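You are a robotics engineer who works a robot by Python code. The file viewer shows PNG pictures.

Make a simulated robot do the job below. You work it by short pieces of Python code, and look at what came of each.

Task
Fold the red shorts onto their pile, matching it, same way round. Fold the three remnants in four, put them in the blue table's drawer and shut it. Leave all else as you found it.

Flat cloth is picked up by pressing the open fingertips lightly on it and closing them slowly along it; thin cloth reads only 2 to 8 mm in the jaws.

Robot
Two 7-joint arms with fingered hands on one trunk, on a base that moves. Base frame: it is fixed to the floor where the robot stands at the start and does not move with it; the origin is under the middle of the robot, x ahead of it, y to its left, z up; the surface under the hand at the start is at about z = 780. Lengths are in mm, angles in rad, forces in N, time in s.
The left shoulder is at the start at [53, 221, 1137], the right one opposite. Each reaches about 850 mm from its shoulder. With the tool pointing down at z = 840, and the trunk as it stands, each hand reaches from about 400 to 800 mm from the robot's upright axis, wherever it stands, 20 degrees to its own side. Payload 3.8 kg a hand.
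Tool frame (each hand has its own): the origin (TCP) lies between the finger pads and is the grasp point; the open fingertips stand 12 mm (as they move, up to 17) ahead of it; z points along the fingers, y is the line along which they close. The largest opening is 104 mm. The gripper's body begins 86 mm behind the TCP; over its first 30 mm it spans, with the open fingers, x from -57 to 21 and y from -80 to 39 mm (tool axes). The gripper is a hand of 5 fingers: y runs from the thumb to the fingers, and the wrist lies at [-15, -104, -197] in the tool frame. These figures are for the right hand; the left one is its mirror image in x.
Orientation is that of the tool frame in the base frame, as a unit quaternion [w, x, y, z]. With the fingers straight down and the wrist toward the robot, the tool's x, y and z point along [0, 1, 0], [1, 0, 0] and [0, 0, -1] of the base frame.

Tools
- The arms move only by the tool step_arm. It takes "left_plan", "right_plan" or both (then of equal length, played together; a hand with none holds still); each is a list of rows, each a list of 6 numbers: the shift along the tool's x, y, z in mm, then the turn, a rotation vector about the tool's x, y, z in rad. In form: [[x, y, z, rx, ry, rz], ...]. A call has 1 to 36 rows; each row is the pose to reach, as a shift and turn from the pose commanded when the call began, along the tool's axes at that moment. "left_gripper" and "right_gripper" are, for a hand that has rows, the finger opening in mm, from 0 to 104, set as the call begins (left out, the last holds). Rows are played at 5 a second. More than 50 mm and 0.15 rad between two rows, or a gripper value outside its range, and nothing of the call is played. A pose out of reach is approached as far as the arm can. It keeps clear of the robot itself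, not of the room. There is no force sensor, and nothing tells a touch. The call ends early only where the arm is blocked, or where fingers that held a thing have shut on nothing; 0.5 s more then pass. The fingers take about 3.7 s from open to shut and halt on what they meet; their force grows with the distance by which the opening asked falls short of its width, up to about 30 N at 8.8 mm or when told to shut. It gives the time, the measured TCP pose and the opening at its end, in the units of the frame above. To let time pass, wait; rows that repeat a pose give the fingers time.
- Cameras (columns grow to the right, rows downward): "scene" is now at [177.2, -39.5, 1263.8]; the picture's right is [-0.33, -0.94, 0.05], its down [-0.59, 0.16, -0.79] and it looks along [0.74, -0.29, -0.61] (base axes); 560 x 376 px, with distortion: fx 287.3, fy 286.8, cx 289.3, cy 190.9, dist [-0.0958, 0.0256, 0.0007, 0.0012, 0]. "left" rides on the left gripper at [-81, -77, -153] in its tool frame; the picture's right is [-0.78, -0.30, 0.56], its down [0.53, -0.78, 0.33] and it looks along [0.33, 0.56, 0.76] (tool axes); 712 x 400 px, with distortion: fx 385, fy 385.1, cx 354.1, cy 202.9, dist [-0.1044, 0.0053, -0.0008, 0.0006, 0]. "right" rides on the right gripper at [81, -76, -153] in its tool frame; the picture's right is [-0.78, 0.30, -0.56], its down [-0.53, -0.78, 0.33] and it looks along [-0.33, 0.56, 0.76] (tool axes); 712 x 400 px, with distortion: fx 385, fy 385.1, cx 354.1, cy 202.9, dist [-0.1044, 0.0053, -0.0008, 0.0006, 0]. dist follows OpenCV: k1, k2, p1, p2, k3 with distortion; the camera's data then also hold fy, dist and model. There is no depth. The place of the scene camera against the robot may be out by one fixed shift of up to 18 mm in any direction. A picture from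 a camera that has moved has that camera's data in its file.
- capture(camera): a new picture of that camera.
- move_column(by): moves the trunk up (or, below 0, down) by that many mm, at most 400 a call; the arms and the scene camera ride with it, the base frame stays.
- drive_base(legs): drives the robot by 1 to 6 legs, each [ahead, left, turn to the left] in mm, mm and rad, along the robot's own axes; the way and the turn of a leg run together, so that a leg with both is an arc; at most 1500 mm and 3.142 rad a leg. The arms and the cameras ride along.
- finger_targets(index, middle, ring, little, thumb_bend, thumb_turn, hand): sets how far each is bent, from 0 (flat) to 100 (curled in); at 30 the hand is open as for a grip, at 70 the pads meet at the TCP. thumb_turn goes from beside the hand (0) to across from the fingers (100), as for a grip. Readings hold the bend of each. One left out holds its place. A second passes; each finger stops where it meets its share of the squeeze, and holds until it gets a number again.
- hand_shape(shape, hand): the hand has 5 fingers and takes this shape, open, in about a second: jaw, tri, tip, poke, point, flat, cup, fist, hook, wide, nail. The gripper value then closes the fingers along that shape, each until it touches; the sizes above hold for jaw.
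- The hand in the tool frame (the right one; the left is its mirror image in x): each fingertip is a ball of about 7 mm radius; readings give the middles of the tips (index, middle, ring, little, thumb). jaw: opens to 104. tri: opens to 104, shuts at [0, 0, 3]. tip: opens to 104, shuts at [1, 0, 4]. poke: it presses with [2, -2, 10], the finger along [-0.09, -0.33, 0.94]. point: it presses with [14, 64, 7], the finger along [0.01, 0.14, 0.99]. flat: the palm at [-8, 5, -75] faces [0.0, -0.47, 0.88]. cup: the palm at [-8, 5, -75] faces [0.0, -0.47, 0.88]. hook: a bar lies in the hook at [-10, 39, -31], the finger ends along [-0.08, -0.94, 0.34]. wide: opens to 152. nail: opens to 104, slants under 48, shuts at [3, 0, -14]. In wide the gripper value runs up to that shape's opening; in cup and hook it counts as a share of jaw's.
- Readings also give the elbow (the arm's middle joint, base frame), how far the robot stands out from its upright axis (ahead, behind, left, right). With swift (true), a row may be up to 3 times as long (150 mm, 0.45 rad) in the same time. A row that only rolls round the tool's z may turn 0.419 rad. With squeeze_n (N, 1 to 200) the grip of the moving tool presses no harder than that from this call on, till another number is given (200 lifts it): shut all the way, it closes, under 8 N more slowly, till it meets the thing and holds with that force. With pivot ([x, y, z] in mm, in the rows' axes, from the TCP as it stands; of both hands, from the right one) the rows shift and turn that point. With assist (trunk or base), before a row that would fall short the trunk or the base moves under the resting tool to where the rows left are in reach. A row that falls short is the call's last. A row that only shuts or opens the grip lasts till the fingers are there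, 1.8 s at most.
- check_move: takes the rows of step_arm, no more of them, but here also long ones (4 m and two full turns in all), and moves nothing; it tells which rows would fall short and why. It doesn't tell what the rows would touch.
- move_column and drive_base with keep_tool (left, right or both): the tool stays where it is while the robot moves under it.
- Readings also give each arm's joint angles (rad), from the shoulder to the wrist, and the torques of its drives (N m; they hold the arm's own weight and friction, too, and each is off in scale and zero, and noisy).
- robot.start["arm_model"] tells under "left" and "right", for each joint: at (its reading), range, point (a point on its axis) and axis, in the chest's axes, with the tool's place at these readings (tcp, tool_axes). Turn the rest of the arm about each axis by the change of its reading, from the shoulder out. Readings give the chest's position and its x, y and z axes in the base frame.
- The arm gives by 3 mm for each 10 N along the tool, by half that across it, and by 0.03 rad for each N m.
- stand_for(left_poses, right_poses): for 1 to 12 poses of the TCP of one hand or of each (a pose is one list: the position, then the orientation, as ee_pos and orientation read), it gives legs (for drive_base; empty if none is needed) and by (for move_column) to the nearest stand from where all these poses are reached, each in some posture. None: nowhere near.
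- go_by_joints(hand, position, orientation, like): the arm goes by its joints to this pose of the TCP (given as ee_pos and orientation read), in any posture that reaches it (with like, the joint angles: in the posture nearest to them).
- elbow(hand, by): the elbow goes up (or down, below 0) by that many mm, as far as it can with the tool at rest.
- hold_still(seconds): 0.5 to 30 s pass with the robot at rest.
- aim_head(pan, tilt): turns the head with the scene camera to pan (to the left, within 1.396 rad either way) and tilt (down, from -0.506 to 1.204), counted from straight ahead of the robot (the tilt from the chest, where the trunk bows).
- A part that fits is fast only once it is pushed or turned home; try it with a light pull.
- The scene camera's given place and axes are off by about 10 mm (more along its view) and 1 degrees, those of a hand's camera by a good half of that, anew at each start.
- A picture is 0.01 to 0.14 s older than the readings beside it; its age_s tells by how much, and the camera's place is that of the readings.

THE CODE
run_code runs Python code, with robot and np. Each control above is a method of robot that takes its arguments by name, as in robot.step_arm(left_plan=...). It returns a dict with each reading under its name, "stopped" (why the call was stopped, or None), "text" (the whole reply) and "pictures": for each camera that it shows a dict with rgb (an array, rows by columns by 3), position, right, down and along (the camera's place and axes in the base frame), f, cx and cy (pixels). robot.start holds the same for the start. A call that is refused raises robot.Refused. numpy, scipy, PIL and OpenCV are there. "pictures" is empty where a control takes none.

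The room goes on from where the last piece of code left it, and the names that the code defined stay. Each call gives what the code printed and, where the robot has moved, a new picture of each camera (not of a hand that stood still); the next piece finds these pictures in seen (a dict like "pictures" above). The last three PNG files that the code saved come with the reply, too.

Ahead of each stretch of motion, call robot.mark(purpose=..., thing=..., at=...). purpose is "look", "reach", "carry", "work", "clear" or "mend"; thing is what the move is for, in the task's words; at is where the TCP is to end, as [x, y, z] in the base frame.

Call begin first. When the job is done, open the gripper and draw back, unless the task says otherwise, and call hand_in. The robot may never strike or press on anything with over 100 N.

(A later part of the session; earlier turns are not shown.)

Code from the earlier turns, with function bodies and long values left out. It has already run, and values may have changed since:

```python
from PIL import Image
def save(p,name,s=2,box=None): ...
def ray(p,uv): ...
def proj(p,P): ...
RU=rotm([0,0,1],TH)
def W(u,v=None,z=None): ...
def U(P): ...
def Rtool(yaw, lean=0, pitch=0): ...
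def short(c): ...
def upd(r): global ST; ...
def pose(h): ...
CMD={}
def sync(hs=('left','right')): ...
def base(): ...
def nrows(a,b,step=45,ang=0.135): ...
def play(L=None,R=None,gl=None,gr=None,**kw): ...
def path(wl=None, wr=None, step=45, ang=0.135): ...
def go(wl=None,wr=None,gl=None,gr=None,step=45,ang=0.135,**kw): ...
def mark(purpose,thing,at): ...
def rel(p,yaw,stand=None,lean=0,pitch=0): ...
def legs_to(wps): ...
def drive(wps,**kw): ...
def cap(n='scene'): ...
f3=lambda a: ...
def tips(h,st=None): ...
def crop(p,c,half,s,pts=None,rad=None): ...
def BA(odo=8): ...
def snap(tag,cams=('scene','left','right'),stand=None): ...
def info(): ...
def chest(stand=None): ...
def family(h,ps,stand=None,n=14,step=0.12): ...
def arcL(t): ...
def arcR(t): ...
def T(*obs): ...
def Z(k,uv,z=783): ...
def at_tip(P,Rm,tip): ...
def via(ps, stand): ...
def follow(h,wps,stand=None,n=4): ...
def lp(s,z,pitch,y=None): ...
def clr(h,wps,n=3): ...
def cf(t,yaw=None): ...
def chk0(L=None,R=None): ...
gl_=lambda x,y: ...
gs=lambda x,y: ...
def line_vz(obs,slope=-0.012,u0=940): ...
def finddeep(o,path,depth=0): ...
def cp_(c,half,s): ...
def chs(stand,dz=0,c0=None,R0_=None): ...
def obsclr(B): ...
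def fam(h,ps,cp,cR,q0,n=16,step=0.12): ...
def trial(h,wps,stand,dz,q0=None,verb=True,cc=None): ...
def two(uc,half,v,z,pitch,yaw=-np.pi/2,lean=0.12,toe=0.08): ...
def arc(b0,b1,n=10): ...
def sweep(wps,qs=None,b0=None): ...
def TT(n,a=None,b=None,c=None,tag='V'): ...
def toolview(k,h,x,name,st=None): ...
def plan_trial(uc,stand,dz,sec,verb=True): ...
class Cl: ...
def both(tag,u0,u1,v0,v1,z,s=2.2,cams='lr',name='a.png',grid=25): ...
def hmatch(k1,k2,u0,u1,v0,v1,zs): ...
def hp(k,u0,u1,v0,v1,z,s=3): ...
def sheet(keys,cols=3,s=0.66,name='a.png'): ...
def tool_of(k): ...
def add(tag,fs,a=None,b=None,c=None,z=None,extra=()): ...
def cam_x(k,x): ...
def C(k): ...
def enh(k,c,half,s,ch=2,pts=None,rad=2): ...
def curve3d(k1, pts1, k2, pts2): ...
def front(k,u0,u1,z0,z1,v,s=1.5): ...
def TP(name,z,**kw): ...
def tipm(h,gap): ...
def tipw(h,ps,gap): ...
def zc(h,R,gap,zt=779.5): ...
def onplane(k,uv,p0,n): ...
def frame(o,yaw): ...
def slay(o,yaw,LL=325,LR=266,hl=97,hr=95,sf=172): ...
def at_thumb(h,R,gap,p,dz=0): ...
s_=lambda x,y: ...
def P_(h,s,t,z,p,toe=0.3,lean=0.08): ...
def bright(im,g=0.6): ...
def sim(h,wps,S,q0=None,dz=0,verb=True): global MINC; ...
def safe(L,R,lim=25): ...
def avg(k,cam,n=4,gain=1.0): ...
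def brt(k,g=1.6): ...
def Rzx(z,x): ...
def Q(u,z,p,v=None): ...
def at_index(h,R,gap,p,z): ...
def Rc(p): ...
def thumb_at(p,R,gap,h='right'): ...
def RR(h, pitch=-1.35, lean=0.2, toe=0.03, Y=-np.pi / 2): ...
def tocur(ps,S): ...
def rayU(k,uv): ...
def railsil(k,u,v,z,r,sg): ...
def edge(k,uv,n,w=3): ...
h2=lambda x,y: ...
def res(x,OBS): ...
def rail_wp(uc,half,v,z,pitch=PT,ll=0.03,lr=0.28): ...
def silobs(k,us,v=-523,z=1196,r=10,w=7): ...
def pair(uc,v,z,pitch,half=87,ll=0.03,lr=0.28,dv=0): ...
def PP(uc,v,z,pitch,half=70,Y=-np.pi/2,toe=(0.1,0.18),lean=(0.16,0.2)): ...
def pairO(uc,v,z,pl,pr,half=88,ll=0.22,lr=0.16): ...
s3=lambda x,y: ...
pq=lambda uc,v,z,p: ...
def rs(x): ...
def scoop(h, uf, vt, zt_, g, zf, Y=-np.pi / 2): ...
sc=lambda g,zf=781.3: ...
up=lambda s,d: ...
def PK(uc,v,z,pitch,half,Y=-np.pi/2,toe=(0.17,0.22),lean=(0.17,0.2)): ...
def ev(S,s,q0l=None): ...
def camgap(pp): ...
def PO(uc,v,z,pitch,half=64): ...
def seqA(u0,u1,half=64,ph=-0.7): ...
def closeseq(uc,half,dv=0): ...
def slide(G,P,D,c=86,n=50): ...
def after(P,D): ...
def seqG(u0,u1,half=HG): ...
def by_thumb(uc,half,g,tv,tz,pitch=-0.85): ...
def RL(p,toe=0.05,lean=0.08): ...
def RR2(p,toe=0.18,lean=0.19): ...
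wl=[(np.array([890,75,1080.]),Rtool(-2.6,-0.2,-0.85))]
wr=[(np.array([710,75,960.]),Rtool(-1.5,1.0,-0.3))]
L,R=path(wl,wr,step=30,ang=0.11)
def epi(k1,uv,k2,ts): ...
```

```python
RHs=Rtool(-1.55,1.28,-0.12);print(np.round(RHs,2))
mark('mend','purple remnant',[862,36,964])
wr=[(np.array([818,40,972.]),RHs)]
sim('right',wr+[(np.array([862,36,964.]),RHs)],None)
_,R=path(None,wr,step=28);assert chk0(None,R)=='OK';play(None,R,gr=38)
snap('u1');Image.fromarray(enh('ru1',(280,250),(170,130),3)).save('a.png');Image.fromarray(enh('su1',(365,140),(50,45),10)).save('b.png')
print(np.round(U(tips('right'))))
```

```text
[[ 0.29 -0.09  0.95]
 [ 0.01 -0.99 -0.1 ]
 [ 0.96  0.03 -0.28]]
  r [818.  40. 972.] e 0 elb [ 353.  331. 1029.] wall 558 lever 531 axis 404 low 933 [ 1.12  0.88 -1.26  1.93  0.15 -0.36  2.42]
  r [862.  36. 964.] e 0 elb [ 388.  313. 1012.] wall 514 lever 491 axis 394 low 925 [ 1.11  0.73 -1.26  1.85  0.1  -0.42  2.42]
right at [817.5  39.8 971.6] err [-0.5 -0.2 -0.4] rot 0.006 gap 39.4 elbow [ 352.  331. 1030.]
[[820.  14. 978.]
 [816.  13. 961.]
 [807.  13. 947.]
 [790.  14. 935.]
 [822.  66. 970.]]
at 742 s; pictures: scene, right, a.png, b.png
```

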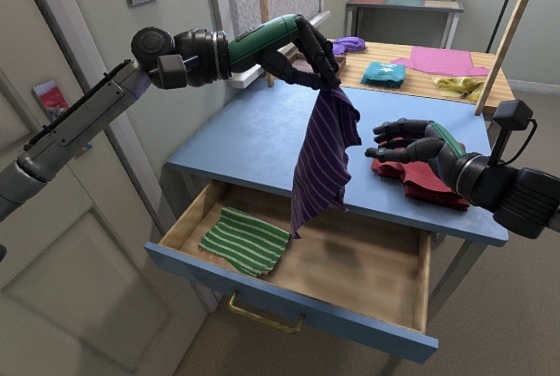

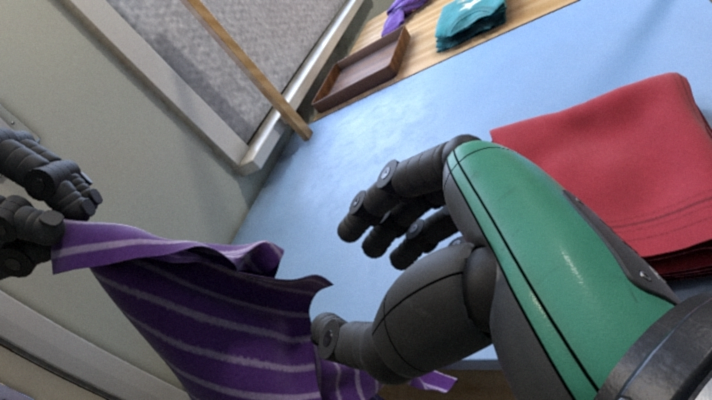

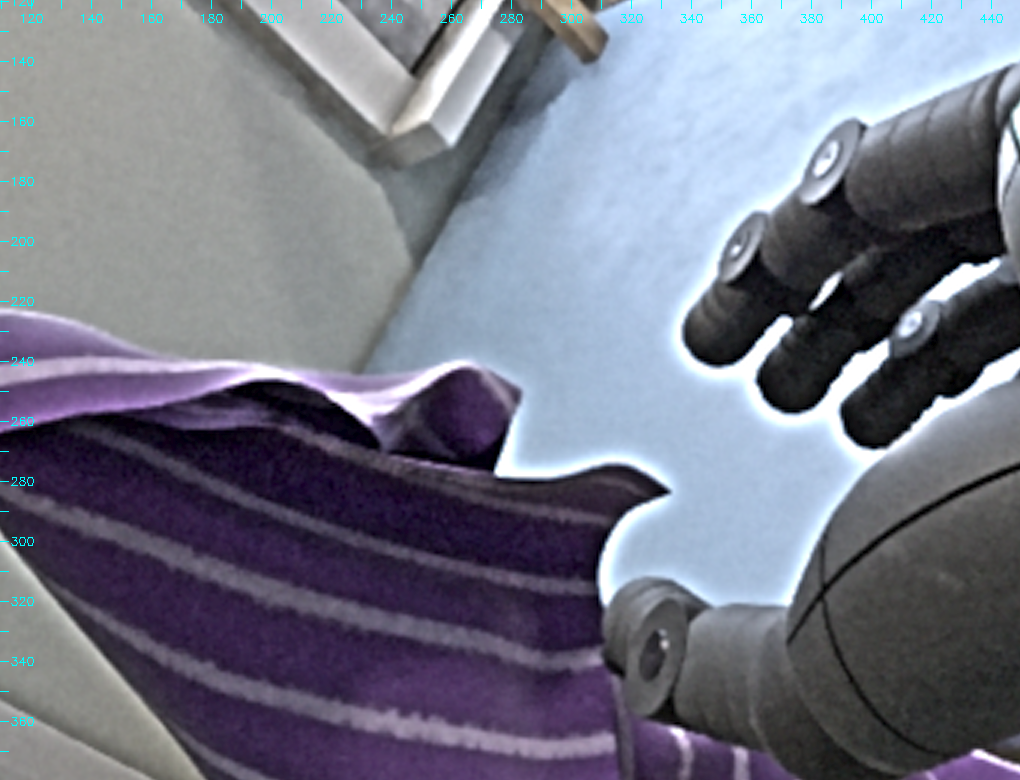

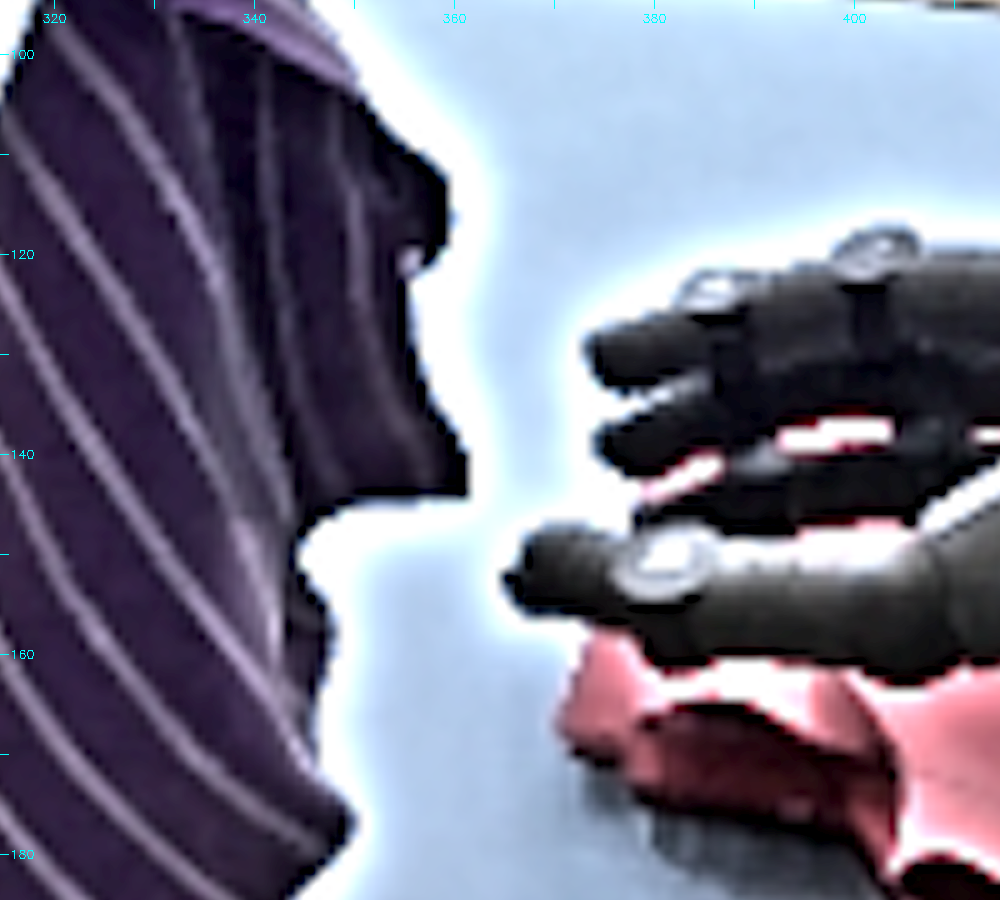

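```python
print('corner',T(('ru1',(333,283)),('su1',(361.5,144))),T(('ru1',(333,283)),('ru0',(190,241))))
print('index',T(('ru1',(349,230)),('su1',(377,130))),'thumb',T(('ru1',(323,326)),('su1',(370.5,151))))
print('lump',T(('ru1',(283,250)),('ru0',(154,208))),T(('ru1',(274,277)),('ru0',(146,227))))
print('stripe2 end',T(('ru1',(316,294)),('ru0',(174,251)),('su1',(349,144))))
```

```text
corner (array([842.8,  31.4, 956. ]), [0.7, 0.7]) (array([840.4,  32.7, 958.8]), [0.2, 0.2])
index (array([822.1,  13.4, 976.5]), [0.2, 0.2]) thumb (array([824.4,  66.4, 970.3]), [1.2, 1.2])
lump (array([854.1,  28.5, 988.7]), [0.2, 0.2]) (array([858.2,  41.4, 983.4]), [1.3, 1.3])
stripe2 end (array([863.5,  31.1, 949.6]), [1.1, 0.3, 1.0])
at 742 s; pictures: none, as the robot has not moved
```

```python
_,R=path(None,[(np.array([863,36,965.]),RHs)],step=12);play(None,R,gr=38)
play(None,[(np.array([863,36,965.]),RHs)]*7,gr=0,squeeze_n=14);info()
snap('u2');Image.fromarray(enh('ru2',(300,260),(150,110),3)).save('a.png');Image.fromarray(enh('su2',(355,135),(45,45),10)).save('b.png')
```

```text
right at [862.5  36.5 963.8] err [-0.5  0.5 -1.2] rot 0.006 gap 36.6 elbow [ 389.  313. 1011.]
right at [862.5  36.5 963.8] err [-0.5  0.5 -1.2] rot 0.006 gap 0.0 elbow [ 389.  314. 1010.]
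left tq [13.16, 2.16, 9.02, 2.98, 0.8, 0.67, 0.05] bend [70.0, 71.0, 72.0, 72.0, 70.0, 100.0] tipz [1073.7 1068.5 1068.1 1073.2 1064.5]
right tq [13.76, 1.64, 7.49, 3.75, -0.54, 0.57, -0.02] bend [69.0, 71.0, 72.0, 72.0, 70.0, 100.0] tipz [958.  944.8 929.8 920.7 952.1]
at 748 s; pictures: scene, right, a.png, b.png
```

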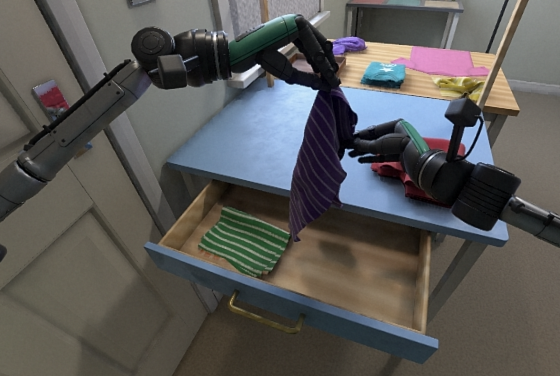

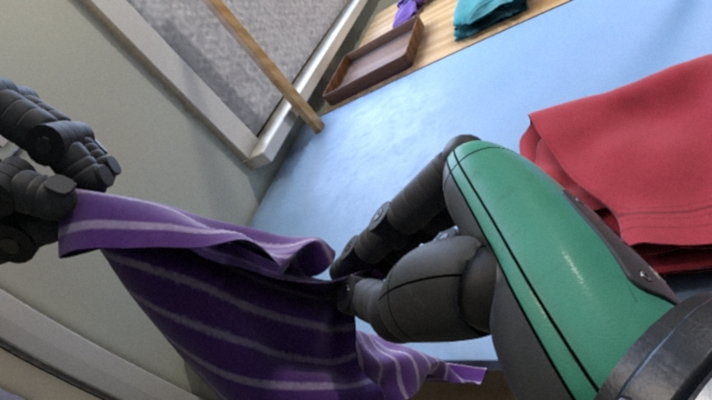

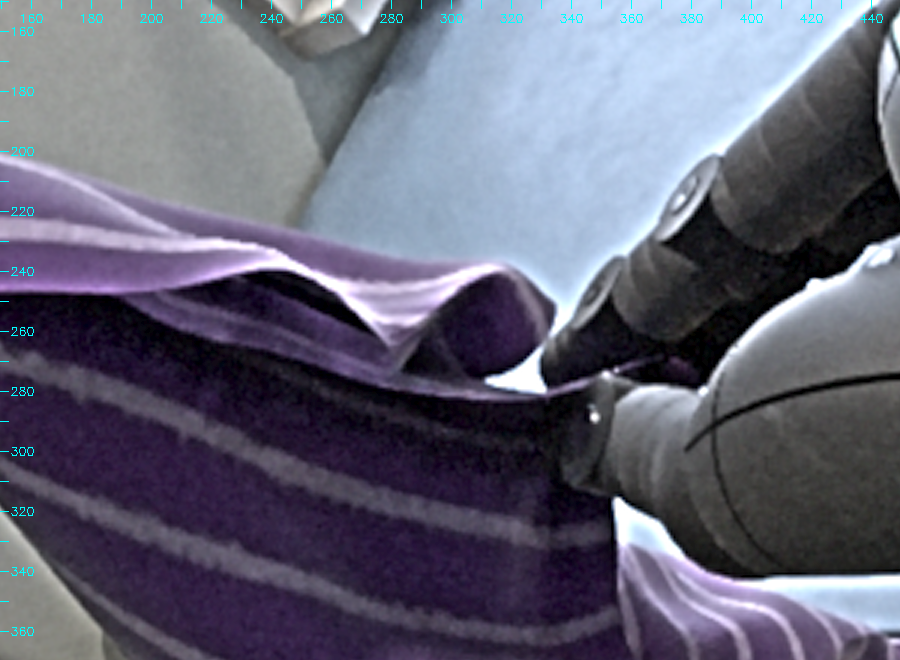

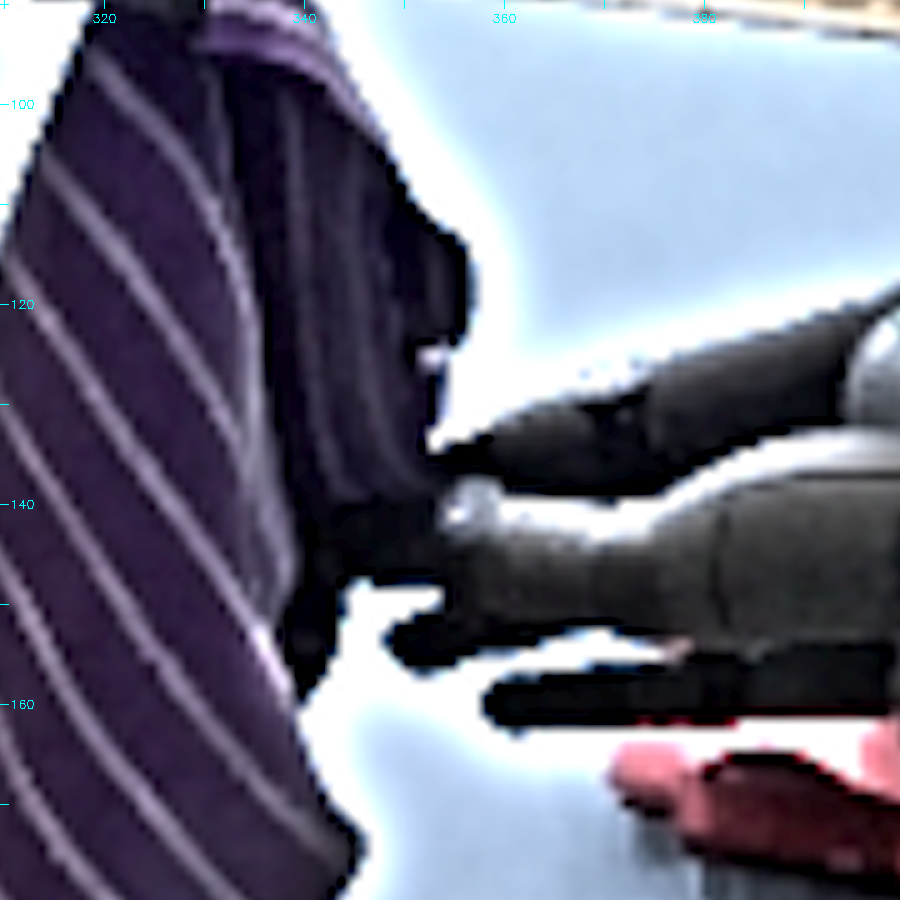

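```python
wr=[(np.array([815,40,1005.]),Rtool(-1.53,1.0,-0.3)),(np.array([792,45,1055.]),Rtool(-1.5,0.7,-0.5)),(np.array([790,50,1105.]),Rtool(-1.47,0.45,-0.65))]
sim('right',wr,None)
_,R=path(None,wr,step=25);assert chk0(None,R)=='OK';print([round(float(np.linalg.norm(r[0]-pose('left')[0]))) for r in R]);play(None,R)
snap('u3');save(brt('su3',1.5),'a.png',2);save(brt('ru3',1.6),'b.png',1.3)
LHs=Rtool(-1.6,-1.1,-0.2)
sim('left',[(np.array([940,80,1085.]),Rtool(-2.5,-0.3,-0.8)),(np.array([980,70,900.]),LHs),(np.array([860,50,870.]),LHs)],None)
```

```text
r [ 815.   40. 1005.] e 0 elb [ 361.  310. 1063.] wall 565 lever 534 axis 370 low 977 [ 1.32  0.86 -1.33  2.06  0.28 -0.8   2.22]
  r [ 792.   45. 1055.] e 0 elb [ 369.  294. 1100.] wall 569 lever 547 axis 335 low 1028 [ 1.51  0.83 -1.36  2.17  0.33 -1.17  2.02]
  r [ 790.   50. 1105.] e 0 elb [ 392.  277. 1133.] wall 534 lever 523 axis 310 low 1061 [ 1.67  0.74 -1.38  2.18  0.34 -1.39  1.83]
[117, 113, 112, 107, 105, 106, 104, 104, 107]
right at [ 790.2   50.2 1104.4] err [ 0.2  0.2 -0.6] rot 0.006 gap 0.0 elbow [ 392.  277. 1135.]
  l [ 940.   80. 1085.] e 0 elb [1231.  481. 1043.] wall 75 lever 137 axis 431 low 971 [ 0.97  1.02 -0.63  1.79  2.2  -0.71 -0.57]
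  l [980.  70. 900.] e 0 elb [1237.  517. 1027.] wall 69 lever 121 axis 429 low 868 [ 0.77  1.11 -0.9   1.71  2.26 -0.35  0.04]
  l [860.  50. 870.] e 0 elb [1209.  431. 1058.] wall 97 lever 122 axis 426 low 838 [ 1.32  0.91 -1.65  1.71  1.93  0.06  0.54]
at 750 s; pictures: scene, right, a.png, b.png
```

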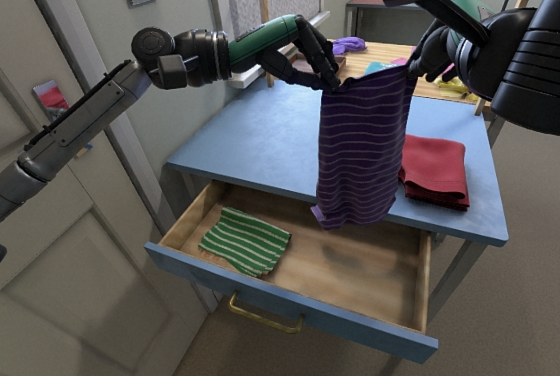

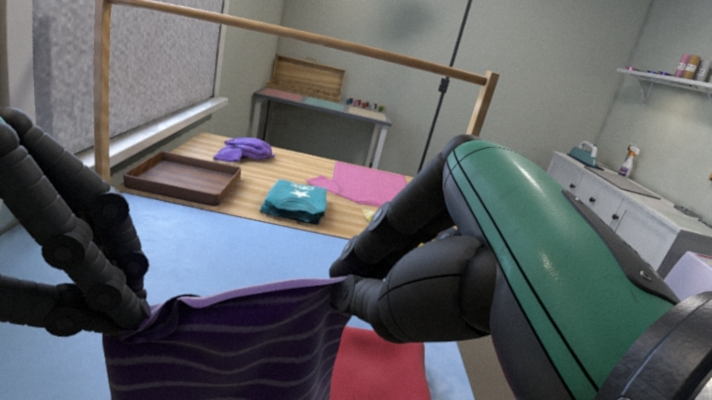

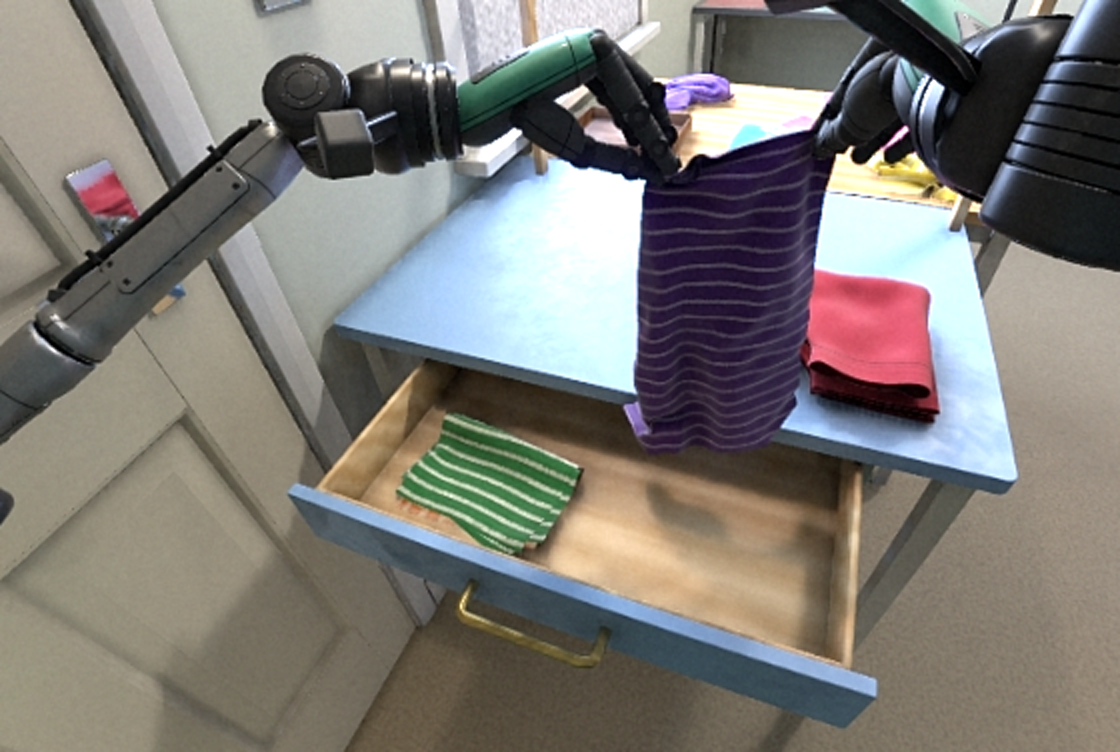

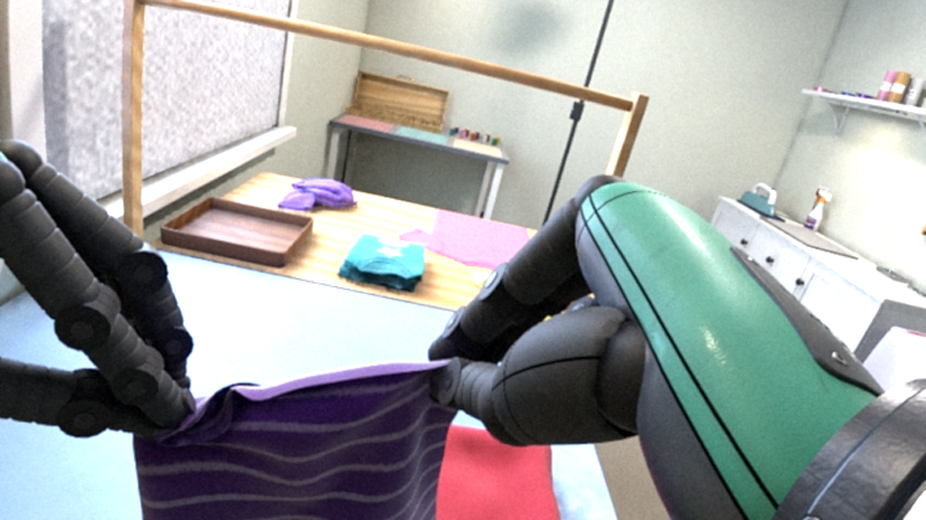

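```python
Rl=CMD['left'][1];Rr_=CMD['right'][1]
wl=[(np.array([893,77,1082.]),Rl),(np.array([960,90,1080.]),Rtool(-2.45,-0.32,-0.78)),(np.array([1000,85,910.]),LHs)]
wr=[(np.array([792,52,1105.]),Rr_),(np.array([805,65,1110.]),Rr_),(np.array([830,80,1115.]),Rtool(-1.47,0.4,-0.7))]
L,R=path(wl,wr,step=[1.2,25,30]);safe(L,R);play(L,R,gl=44)
snap('u4');save(brt('su4',1.5),'a.png',2);save(brt('lu4',1.6),'b.png',1.5)
```

```text
left wall,lever,err [ 58. 108.   0.]
left at [1000.2   85.4  910.4] err [0.2 0.4 0.4] rot 0.001 gap 44.0 elbow [1245.  536. 1035.]
right at [ 829.9   80.4 1114.1] err [-0.1  0.4 -0.9] rot 0.004 gap 0.0 elbow [ 437.  256. 1145.]
at 756 s; pictures: scene, right, left, a.png, b.png
```

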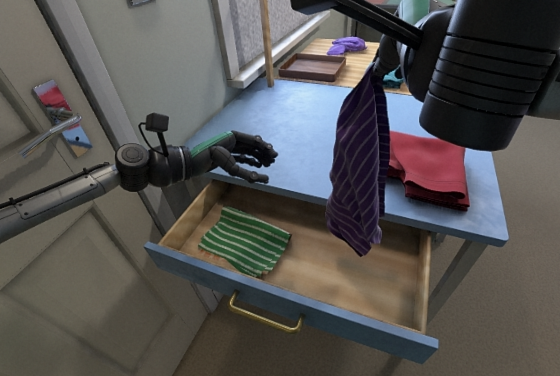

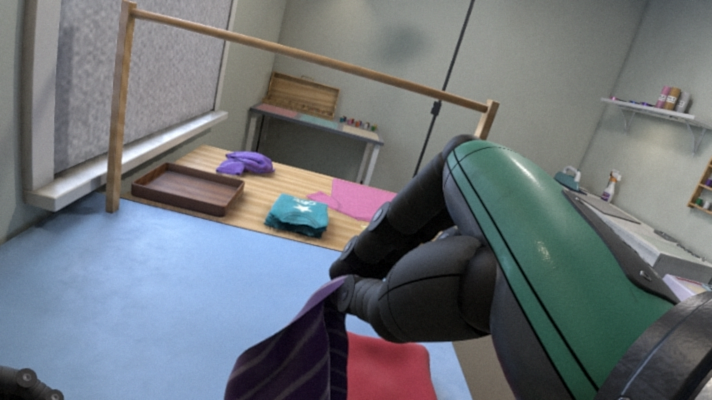

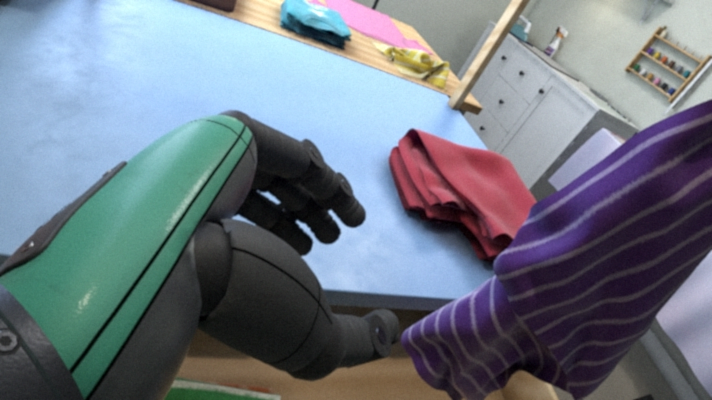

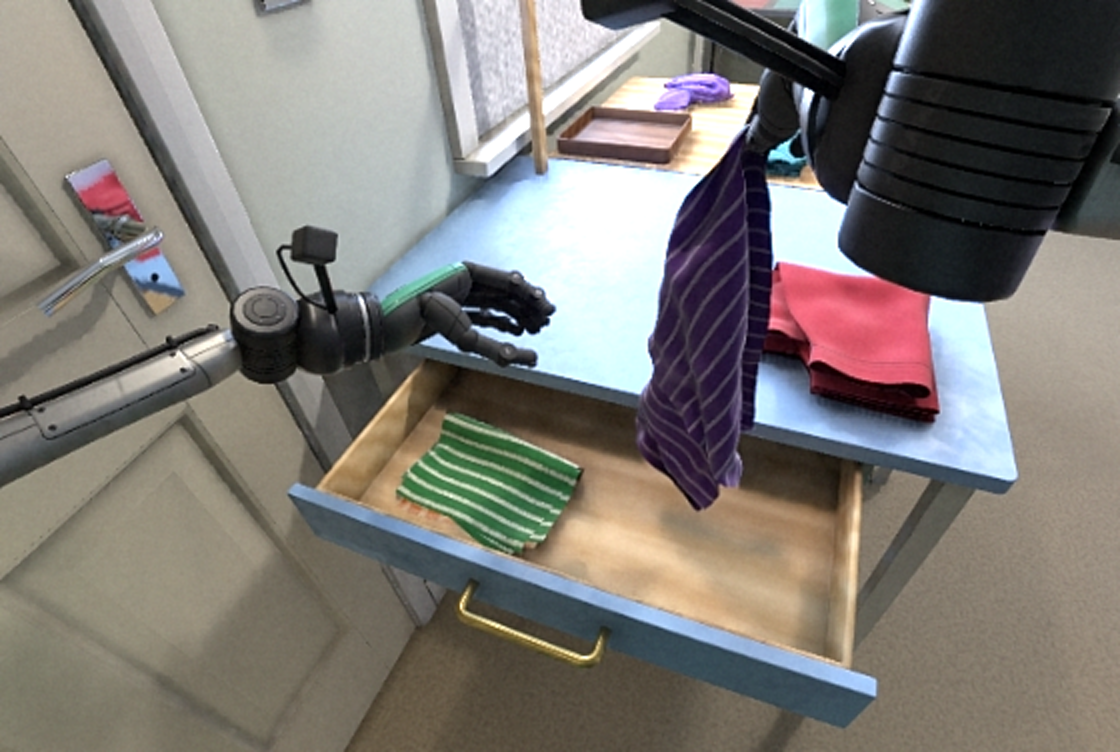

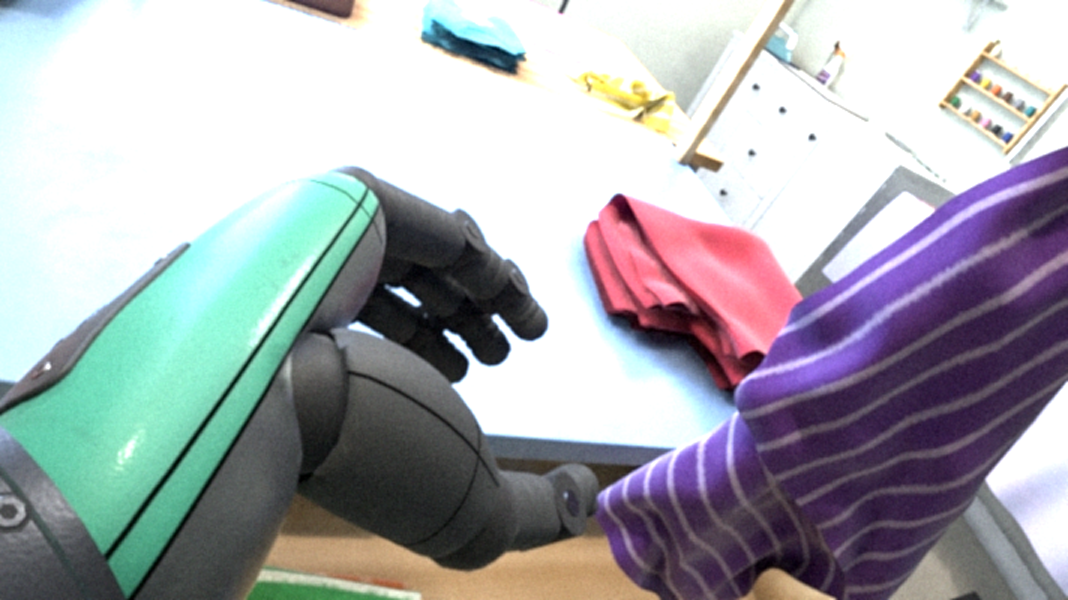

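```python
Image.fromarray(enh('su4',(355,160),(50,105),5)).save('a.png')
Image.fromarray(enh('lu4',(550,250),(160,150),3)).save('b.png')
for uv in[(494,265),(535,203),(500,280),(402,335),(520,318),(562,385)]:
    print(uv);epi('lu4',uv,'su4',(260,300,340,380,420,460))
```

```text
(494, 265)
   [895.0, 69.0, 903.0] [324.9, 174.6]
   [866.0, 51.0, 883.0] [342.3, 179.9]
   [837.0, 32.0, 863.0] [358.5, 184.7]
   [808.0, 14.0, 842.0] [373.5, 189.3]
   [778.0, -4.0, 822.0] [387.5, 193.5]
   [749.0, -23.0, 802.0] [400.5, 197.5]
(535, 203)
   [883.0, 51.0, 944.0] [335.2, 151.3]
   [852.0, 30.0, 930.0] [354.5, 154.1]
   [821.0, 9.0, 916.0] [372.6, 156.7]
   [790.0, -12.0, 903.0] [389.5, 159.1]
   [760.0, -34.0, 889.0] [405.4, 161.4]
   [729.0, -55.0, 875.0] [420.2, 163.6]
(500, 280)
   [892.0, 78.0, 900.0] [325.1, 179.6]
   [862.0, 61.0, 879.0] [342.7, 185.4]
   [833.0, 44.0, 858.0] [359.1, 190.9]
   [803.0, 27.0, 837.0] [374.3, 196.0]
   [774.0, 10.0, 816.0] [388.5, 200.7]
   [744.0, -7.0, 795.0] [401.8, 205.2]
(402, 335)
   [938.0, 87.0, 846.0] [299.5, 198.5]
   [916.0, 71.0, 817.0] [312.9, 205.8]
   [893.0, 56.0, 788.0] [325.2, 212.5]
   [871.0, 40.0, 759.0] [336.5, 218.7]
   [848.0, 24.0, 729.0] [346.9, 224.3]
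   [826.0, 9.0, 700.0] [356.5, 229.6]
(520, 318)
   [884.0, 102.0, 894.0] [325.7, 191.7]
   [853.0, 88.0, 872.0] [344.0, 199.2]
   [822.0, 75.0, 851.0] [361.0, 206.2]
   [792.0, 62.0, 829.0] [377.0, 212.7]
   [761.0, 48.0, 807.0] [391.9, 218.8]
   [730.0, 35.0, 785.0] [405.8, 224.6]
(562, 385)
   [873.0, 144.0, 891.0] [325.4, 211.8]
   [840.0, 137.0, 868.0] [344.8, 222.3]
   [808.0, 130.0, 846.0] [363.2, 232.2]
   [776.0, 123.0, 824.0] [380.6, 241.5]
   [743.0, 116.0, 801.0] [397.0, 250.4]
   [711.0, 109.0, 779.0] [412.5, 258.8]
at 756 s; pictures: a.png, b.png
```

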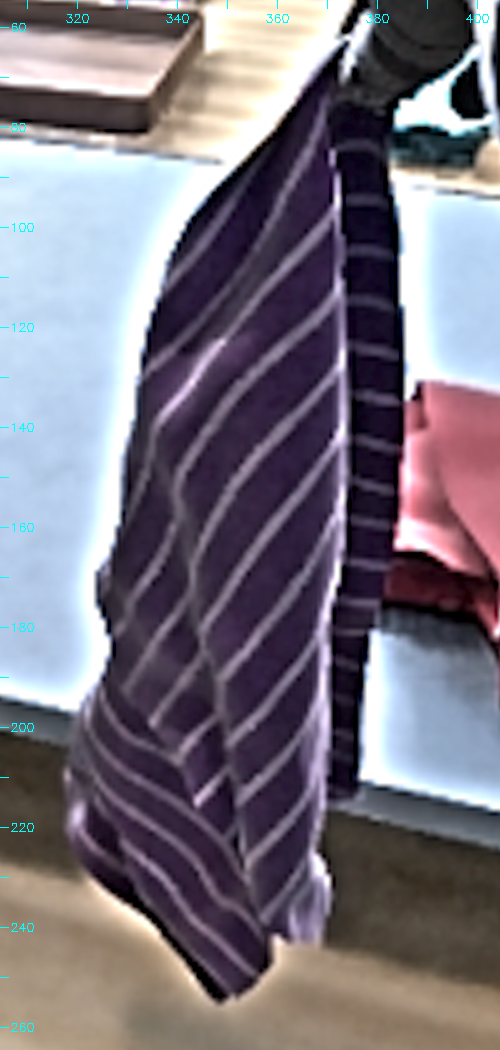

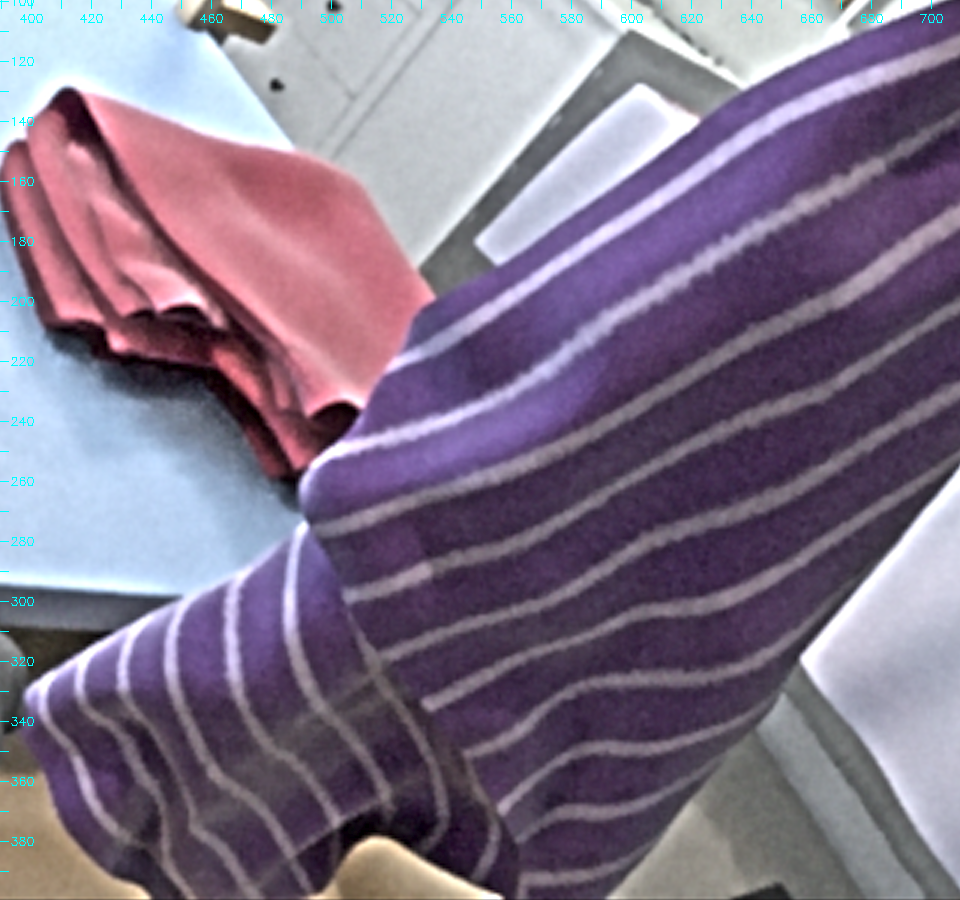

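```python
LHs=Rtool(-1.6,-1.3,-0.12)
wl=[(np.array([985,75,965.]),LHs)]
wr=[(np.array([830,80,1115.]),Rtool(-0.65,0.35,-0.7))]
sim('left',wl+[(np.array([880,75,975.]),LHs),(np.array([885,75,900.]),LHs)],None);sim('right',wr,None)
L,R=path(wl,wr,step=30,ang=0.1);safe(L,R);play(L,R)
snap('u5');Image.fromarray(enh('su5',(350,155),(60,110),5)).save('a.png');save(brt('lu5',1.6),'b.png',1.6)
```

```text
l [985.  75. 965.] e 0 elb [1236.  519. 1025.] wall 70 lever 102 axis 428 low 925 [ 0.73  1.1  -0.73  1.68  2.43 -0.55  0.05]
  l [880.  75. 975.] e 0 elb [1228.  482. 1035.] wall 78 lever 150 axis 428 low 935 [ 0.99  1.03 -1.06  1.85  2.13 -0.26  0.42]
  l [885.  75. 900.] e 0 elb [1204.  494.  982.] wall 102 lever 171 axis 402 low 860 [ 0.71  0.91 -0.88  1.72  2.24 -0.32  0.09]
  r [ 830.   80. 1115.] e 0 elb [ 343.  314. 1170.] wall 529 lever 507 axis 362 low 1089 [ 1.88  0.94 -1.61  2.03  1.01 -0.33  1.06]
left wall,lever,err [ 62. 102.   0.]
left at [985.7  75.7 965.6] err [0.7 0.7 0.6] rot 0.002 gap 44.0 elbow [1237.  519. 1028.]
right at [ 829.5   80.  1114.5] err [-0.5  0.  -0.5] rot 0.002 gap 0.0 elbow [ 342.  314. 1171.]
at 762 s; pictures: scene, right, left, a.png, b.png
```

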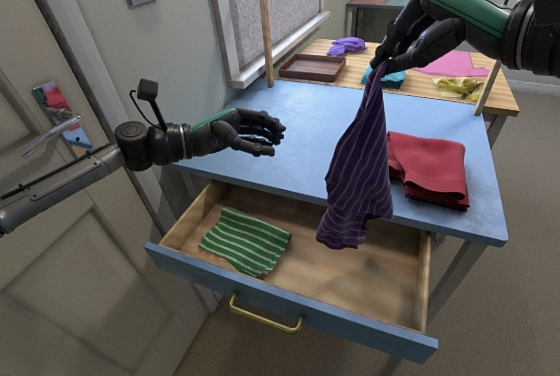

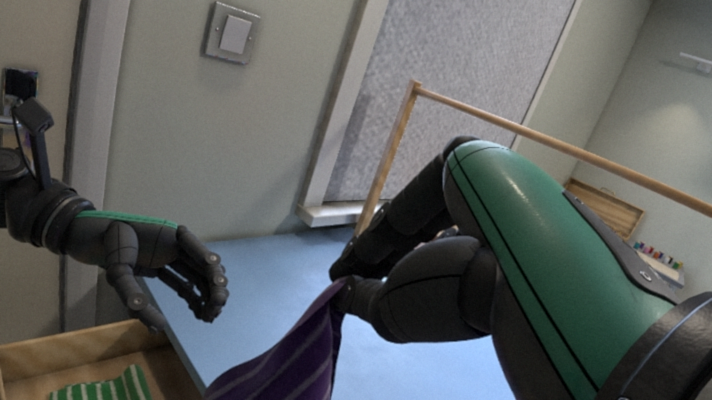

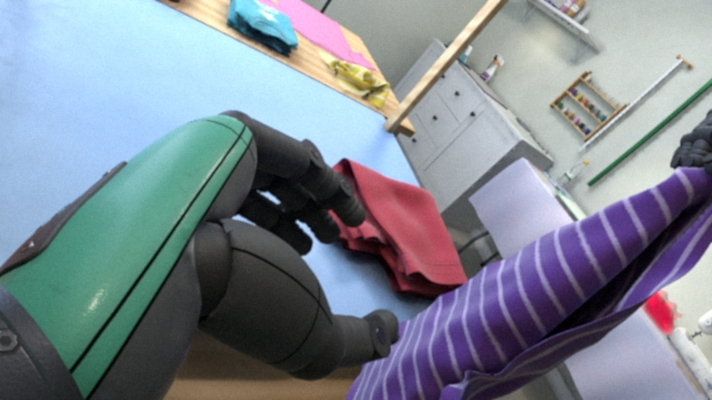

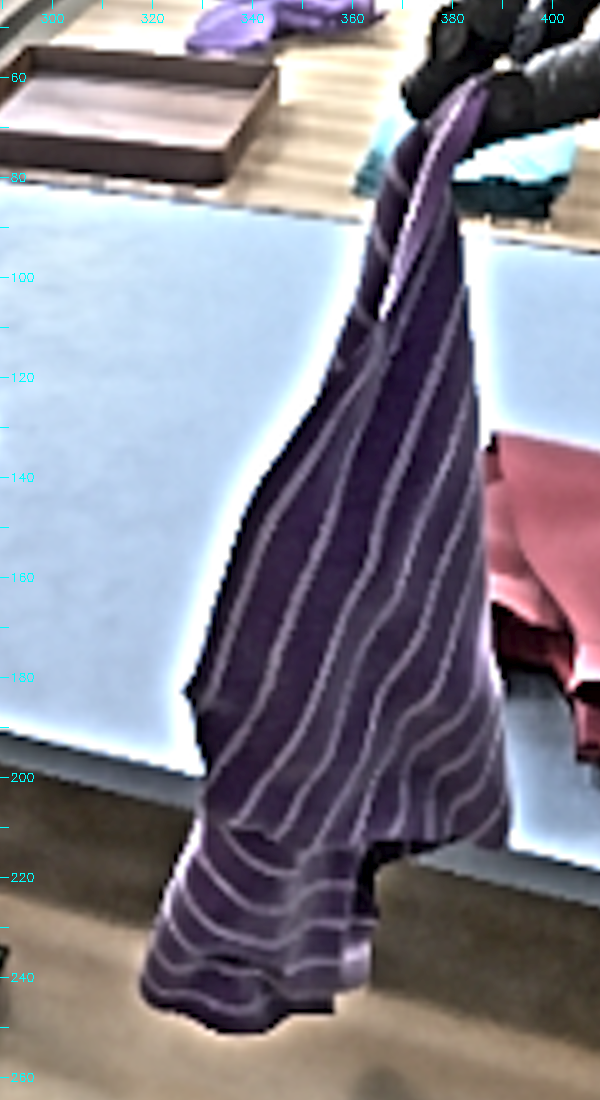

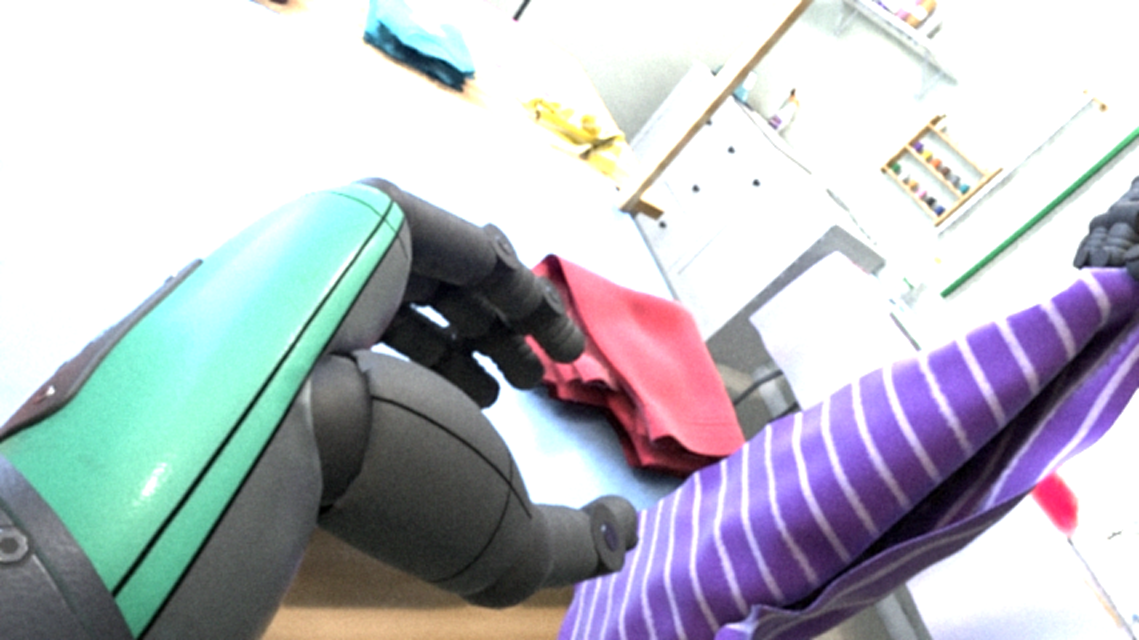

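```python
Image.fromarray(enh('lu5',(560,320),(140,80),4)).save('a.png')
for uv in[(635,313),(590,333),(560,345),(530,360),(503,381),(470,379),(452,392)]:
    print(uv);epi('lu5',uv,'su5',(240,260,280,300,320))
```

```text
(635, 313)
   [868.0, 130.0, 1031.0] [336.6, 134.9]
   [848.0, 126.0, 1027.0] [351.4, 138.3]
   [829.0, 123.0, 1023.0] [366.2, 141.8]
   [809.0, 120.0, 1020.0] [380.9, 145.4]
   [790.0, 117.0, 1016.0] [395.6, 148.9]
(590, 333)
   [874.0, 128.0, 1007.0] [331.5, 148.2]
   [855.0, 125.0, 1001.0] [345.1, 152.5]
   [836.0, 122.0, 995.0] [358.7, 156.9]
   [817.0, 118.0, 990.0] [372.1, 161.2]
   [798.0, 115.0, 984.0] [385.3, 165.6]
(560, 345)
   [879.0, 127.0, 991.0] [327.4, 156.1]
   [861.0, 124.0, 984.0] [340.2, 160.9]
   [842.0, 120.0, 977.0] [352.9, 165.7]
   [824.0, 117.0, 970.0] [365.4, 170.5]
   [805.0, 114.0, 963.0] [377.7, 175.2]
(530, 360)
   [886.0, 128.0, 974.0] [322.2, 164.5]
   [868.0, 124.0, 966.0] [334.3, 169.9]
   [850.0, 121.0, 958.0] [346.1, 175.1]
   [832.0, 118.0, 949.0] [357.8, 180.2]
   [814.0, 114.0, 941.0] [369.2, 185.3]
(503, 381)
   [894.0, 132.0, 958.0] [316.1, 173.9]
   [876.0, 129.0, 948.0] [327.4, 179.8]
   [859.0, 126.0, 938.0] [338.5, 185.5]
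   [842.0, 123.0, 929.0] [349.4, 191.2]
   [825.0, 120.0, 919.0] [360.0, 196.7]
(470, 379)
   [903.0, 125.0, 945.0] [311.5, 176.3]
   [887.0, 121.0, 934.0] [322.0, 182.1]
   [870.0, 118.0, 923.0] [332.3, 187.8]
   [854.0, 114.0, 912.0] [342.3, 193.3]
   [837.0, 111.0, 901.0] [352.0, 198.7]
(452, 392)
   [910.0, 128.0, 934.0] [307.0, 181.6]
   [894.0, 125.0, 923.0] [317.0, 187.6]
   [878.0, 121.0, 911.0] [326.8, 193.5]
   [862.0, 118.0, 899.0] [336.3, 199.3]
   [846.0, 115.0, 888.0] [345.6, 204.9]
at 762 s; pictures: a.png
```

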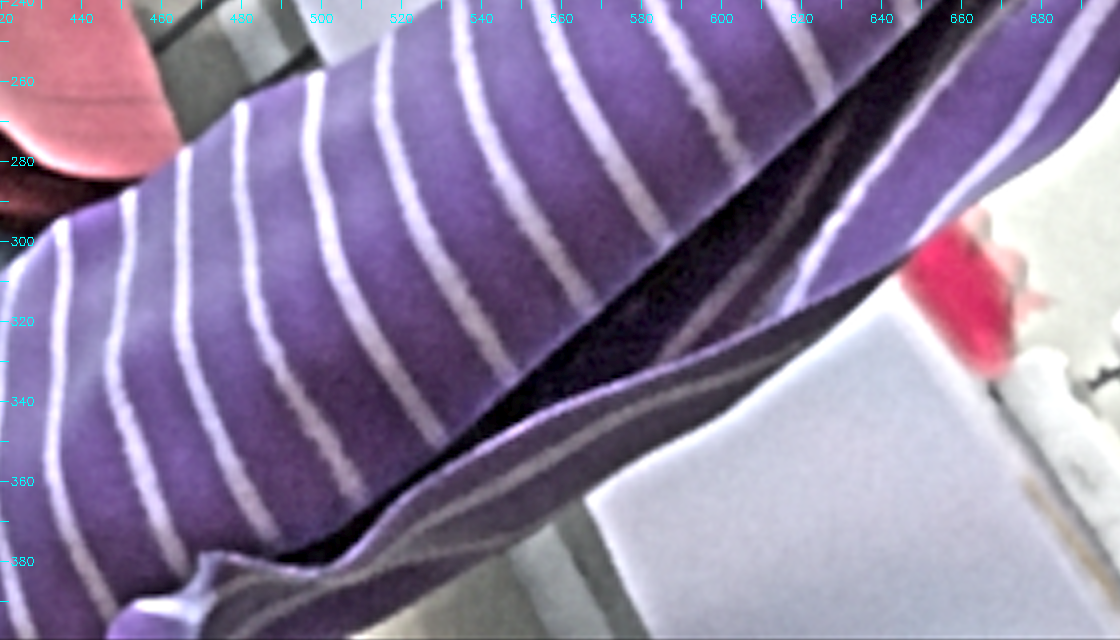

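```python
from scipy.optimize import least_squares
ends=[(648,248),(628,267),(607,283),(587,300),(568,317),(549,335),(531,351),(511,365),(489,376),(466,382)]
p=C('lu5');o=U(p['position']);D=np.array([RU.T@ray(p,uv)[0] for uv in ends])
pin=np.array([832,80,1110.])
def res(x):
    t=np.polyval(x,np.arange(len(D)));P=o+D*t[:,None];d=np.linalg.norm(np.diff(P,axis=0),axis=1)-14.6
    return np.r_[d,0.02*x[0]*100,0.3*(np.linalg.norm(P[0]-pin)-52)]
for x0 in([0,2,270],[0,-3,270],[0,6,260]):
    s=least_squares(res,x0);t=np.polyval(s.x,np.arange(len(D)));print(round(s.cost,1),np.round(o+D*t[:,None]).tolist())
print(o)
```

```text
4.9 [[843.0, 99.0, 1053.0], [846.0, 103.0, 1038.0], [849.0, 105.0, 1024.0], [853.0, 108.0, 1010.0], [858.0, 112.0, 996.0], [862.0, 116.0, 982.0], [867.0, 120.0, 969.0], [873.0, 123.0, 956.0], [880.0, 124.0, 943.0], [887.0, 122.0, 931.0]]
4.9 [[843.0, 99.0, 1053.0], [846.0, 103.0, 1038.0], [849.0, 105.0, 1024.0], [853.0, 108.0, 1010.0], [858.0, 112.0, 996.0], [862.0, 116.0, 982.0], [867.0, 120.0, 969.0], [873.0, 123.0, 956.0], [880.0, 124.0, 943.0], [887.0, 122.0, 931.0]]
4.9 [[843.0, 99.0, 1053.0], [846.0, 103.0, 1038.0], [849.0, 105.0, 1024.0], [853.0, 108.0, 1010.0], [858.0, 112.0, 996.0], [862.0, 116.0, 982.0], [867.0, 120.0, 969.0], [873.0, 123.0, 956.0], [880.0, 124.0, 943.0], [887.0, 122.0, 931.0]]
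[1100.53  167.61 1074.19]
at 762 s; pictures: none, as the robot has not moved
```

```python
LH2=Rtool(-1.5,-1.4,-0.1);print(np.round(LH2,2))
mark('mend','purple remnant',[856,128,935])
wl=[(np.array([900,138,978.]),LH2)]
sim('left',wl+[(np.array([850,134,975.]),LH2),(np.array([858,128,930.]),LH2)],None)
L,_=path(wl,None,step=28);safe(L,None);play(L,None,gl=28)
snap('u6');Image.fromarray(enh('su6',(335,165),(55,60),8)).save('a.png');Image.fromarray(enh('lu6',(470,270),(200,130),3)).save('b.png');print(np.round(U(tips('left'))))
```

```text
[[ 0.17  0.17 -0.97]
 [ 0.01 -0.99 -0.17]
 [-0.99  0.02 -0.17]]
  l [900. 138. 978.] e 0 elb [1249.  552. 1040.] wall 57 lever 174 axis 415 low 931 [ 0.59  1.22 -0.79  2.1   2.47 -0.11  0.11]
  l [850. 134. 975.] e 0 elb [1244.  511. 1051.] wall 62 lever 171 axis 385 low 928 [ 0.98  1.16 -1.23  2.13  2.44  0.07  0.17]
  l [858. 128. 930.] e 0 elb [1226.  527. 1001.] wall 80 lever 190 axis 394 low 883 [ 0.63  1.05 -0.93  2.02  2.31 -0.04  0.13]
left wall,lever,err [ 57. 119.   0.]
left at [900.8 138.8 978.1] err [0.8 0.8 0.1] rot 0.003 gap 28.0 elbow [1249.  553. 1040.]
[[900. 118. 984.]
 [903. 117. 967.]
 [909. 118. 951.]
 [923. 118. 938.]
 [896. 157. 977.]]
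at 763 s; pictures: scene, left, a.png, b.png
```

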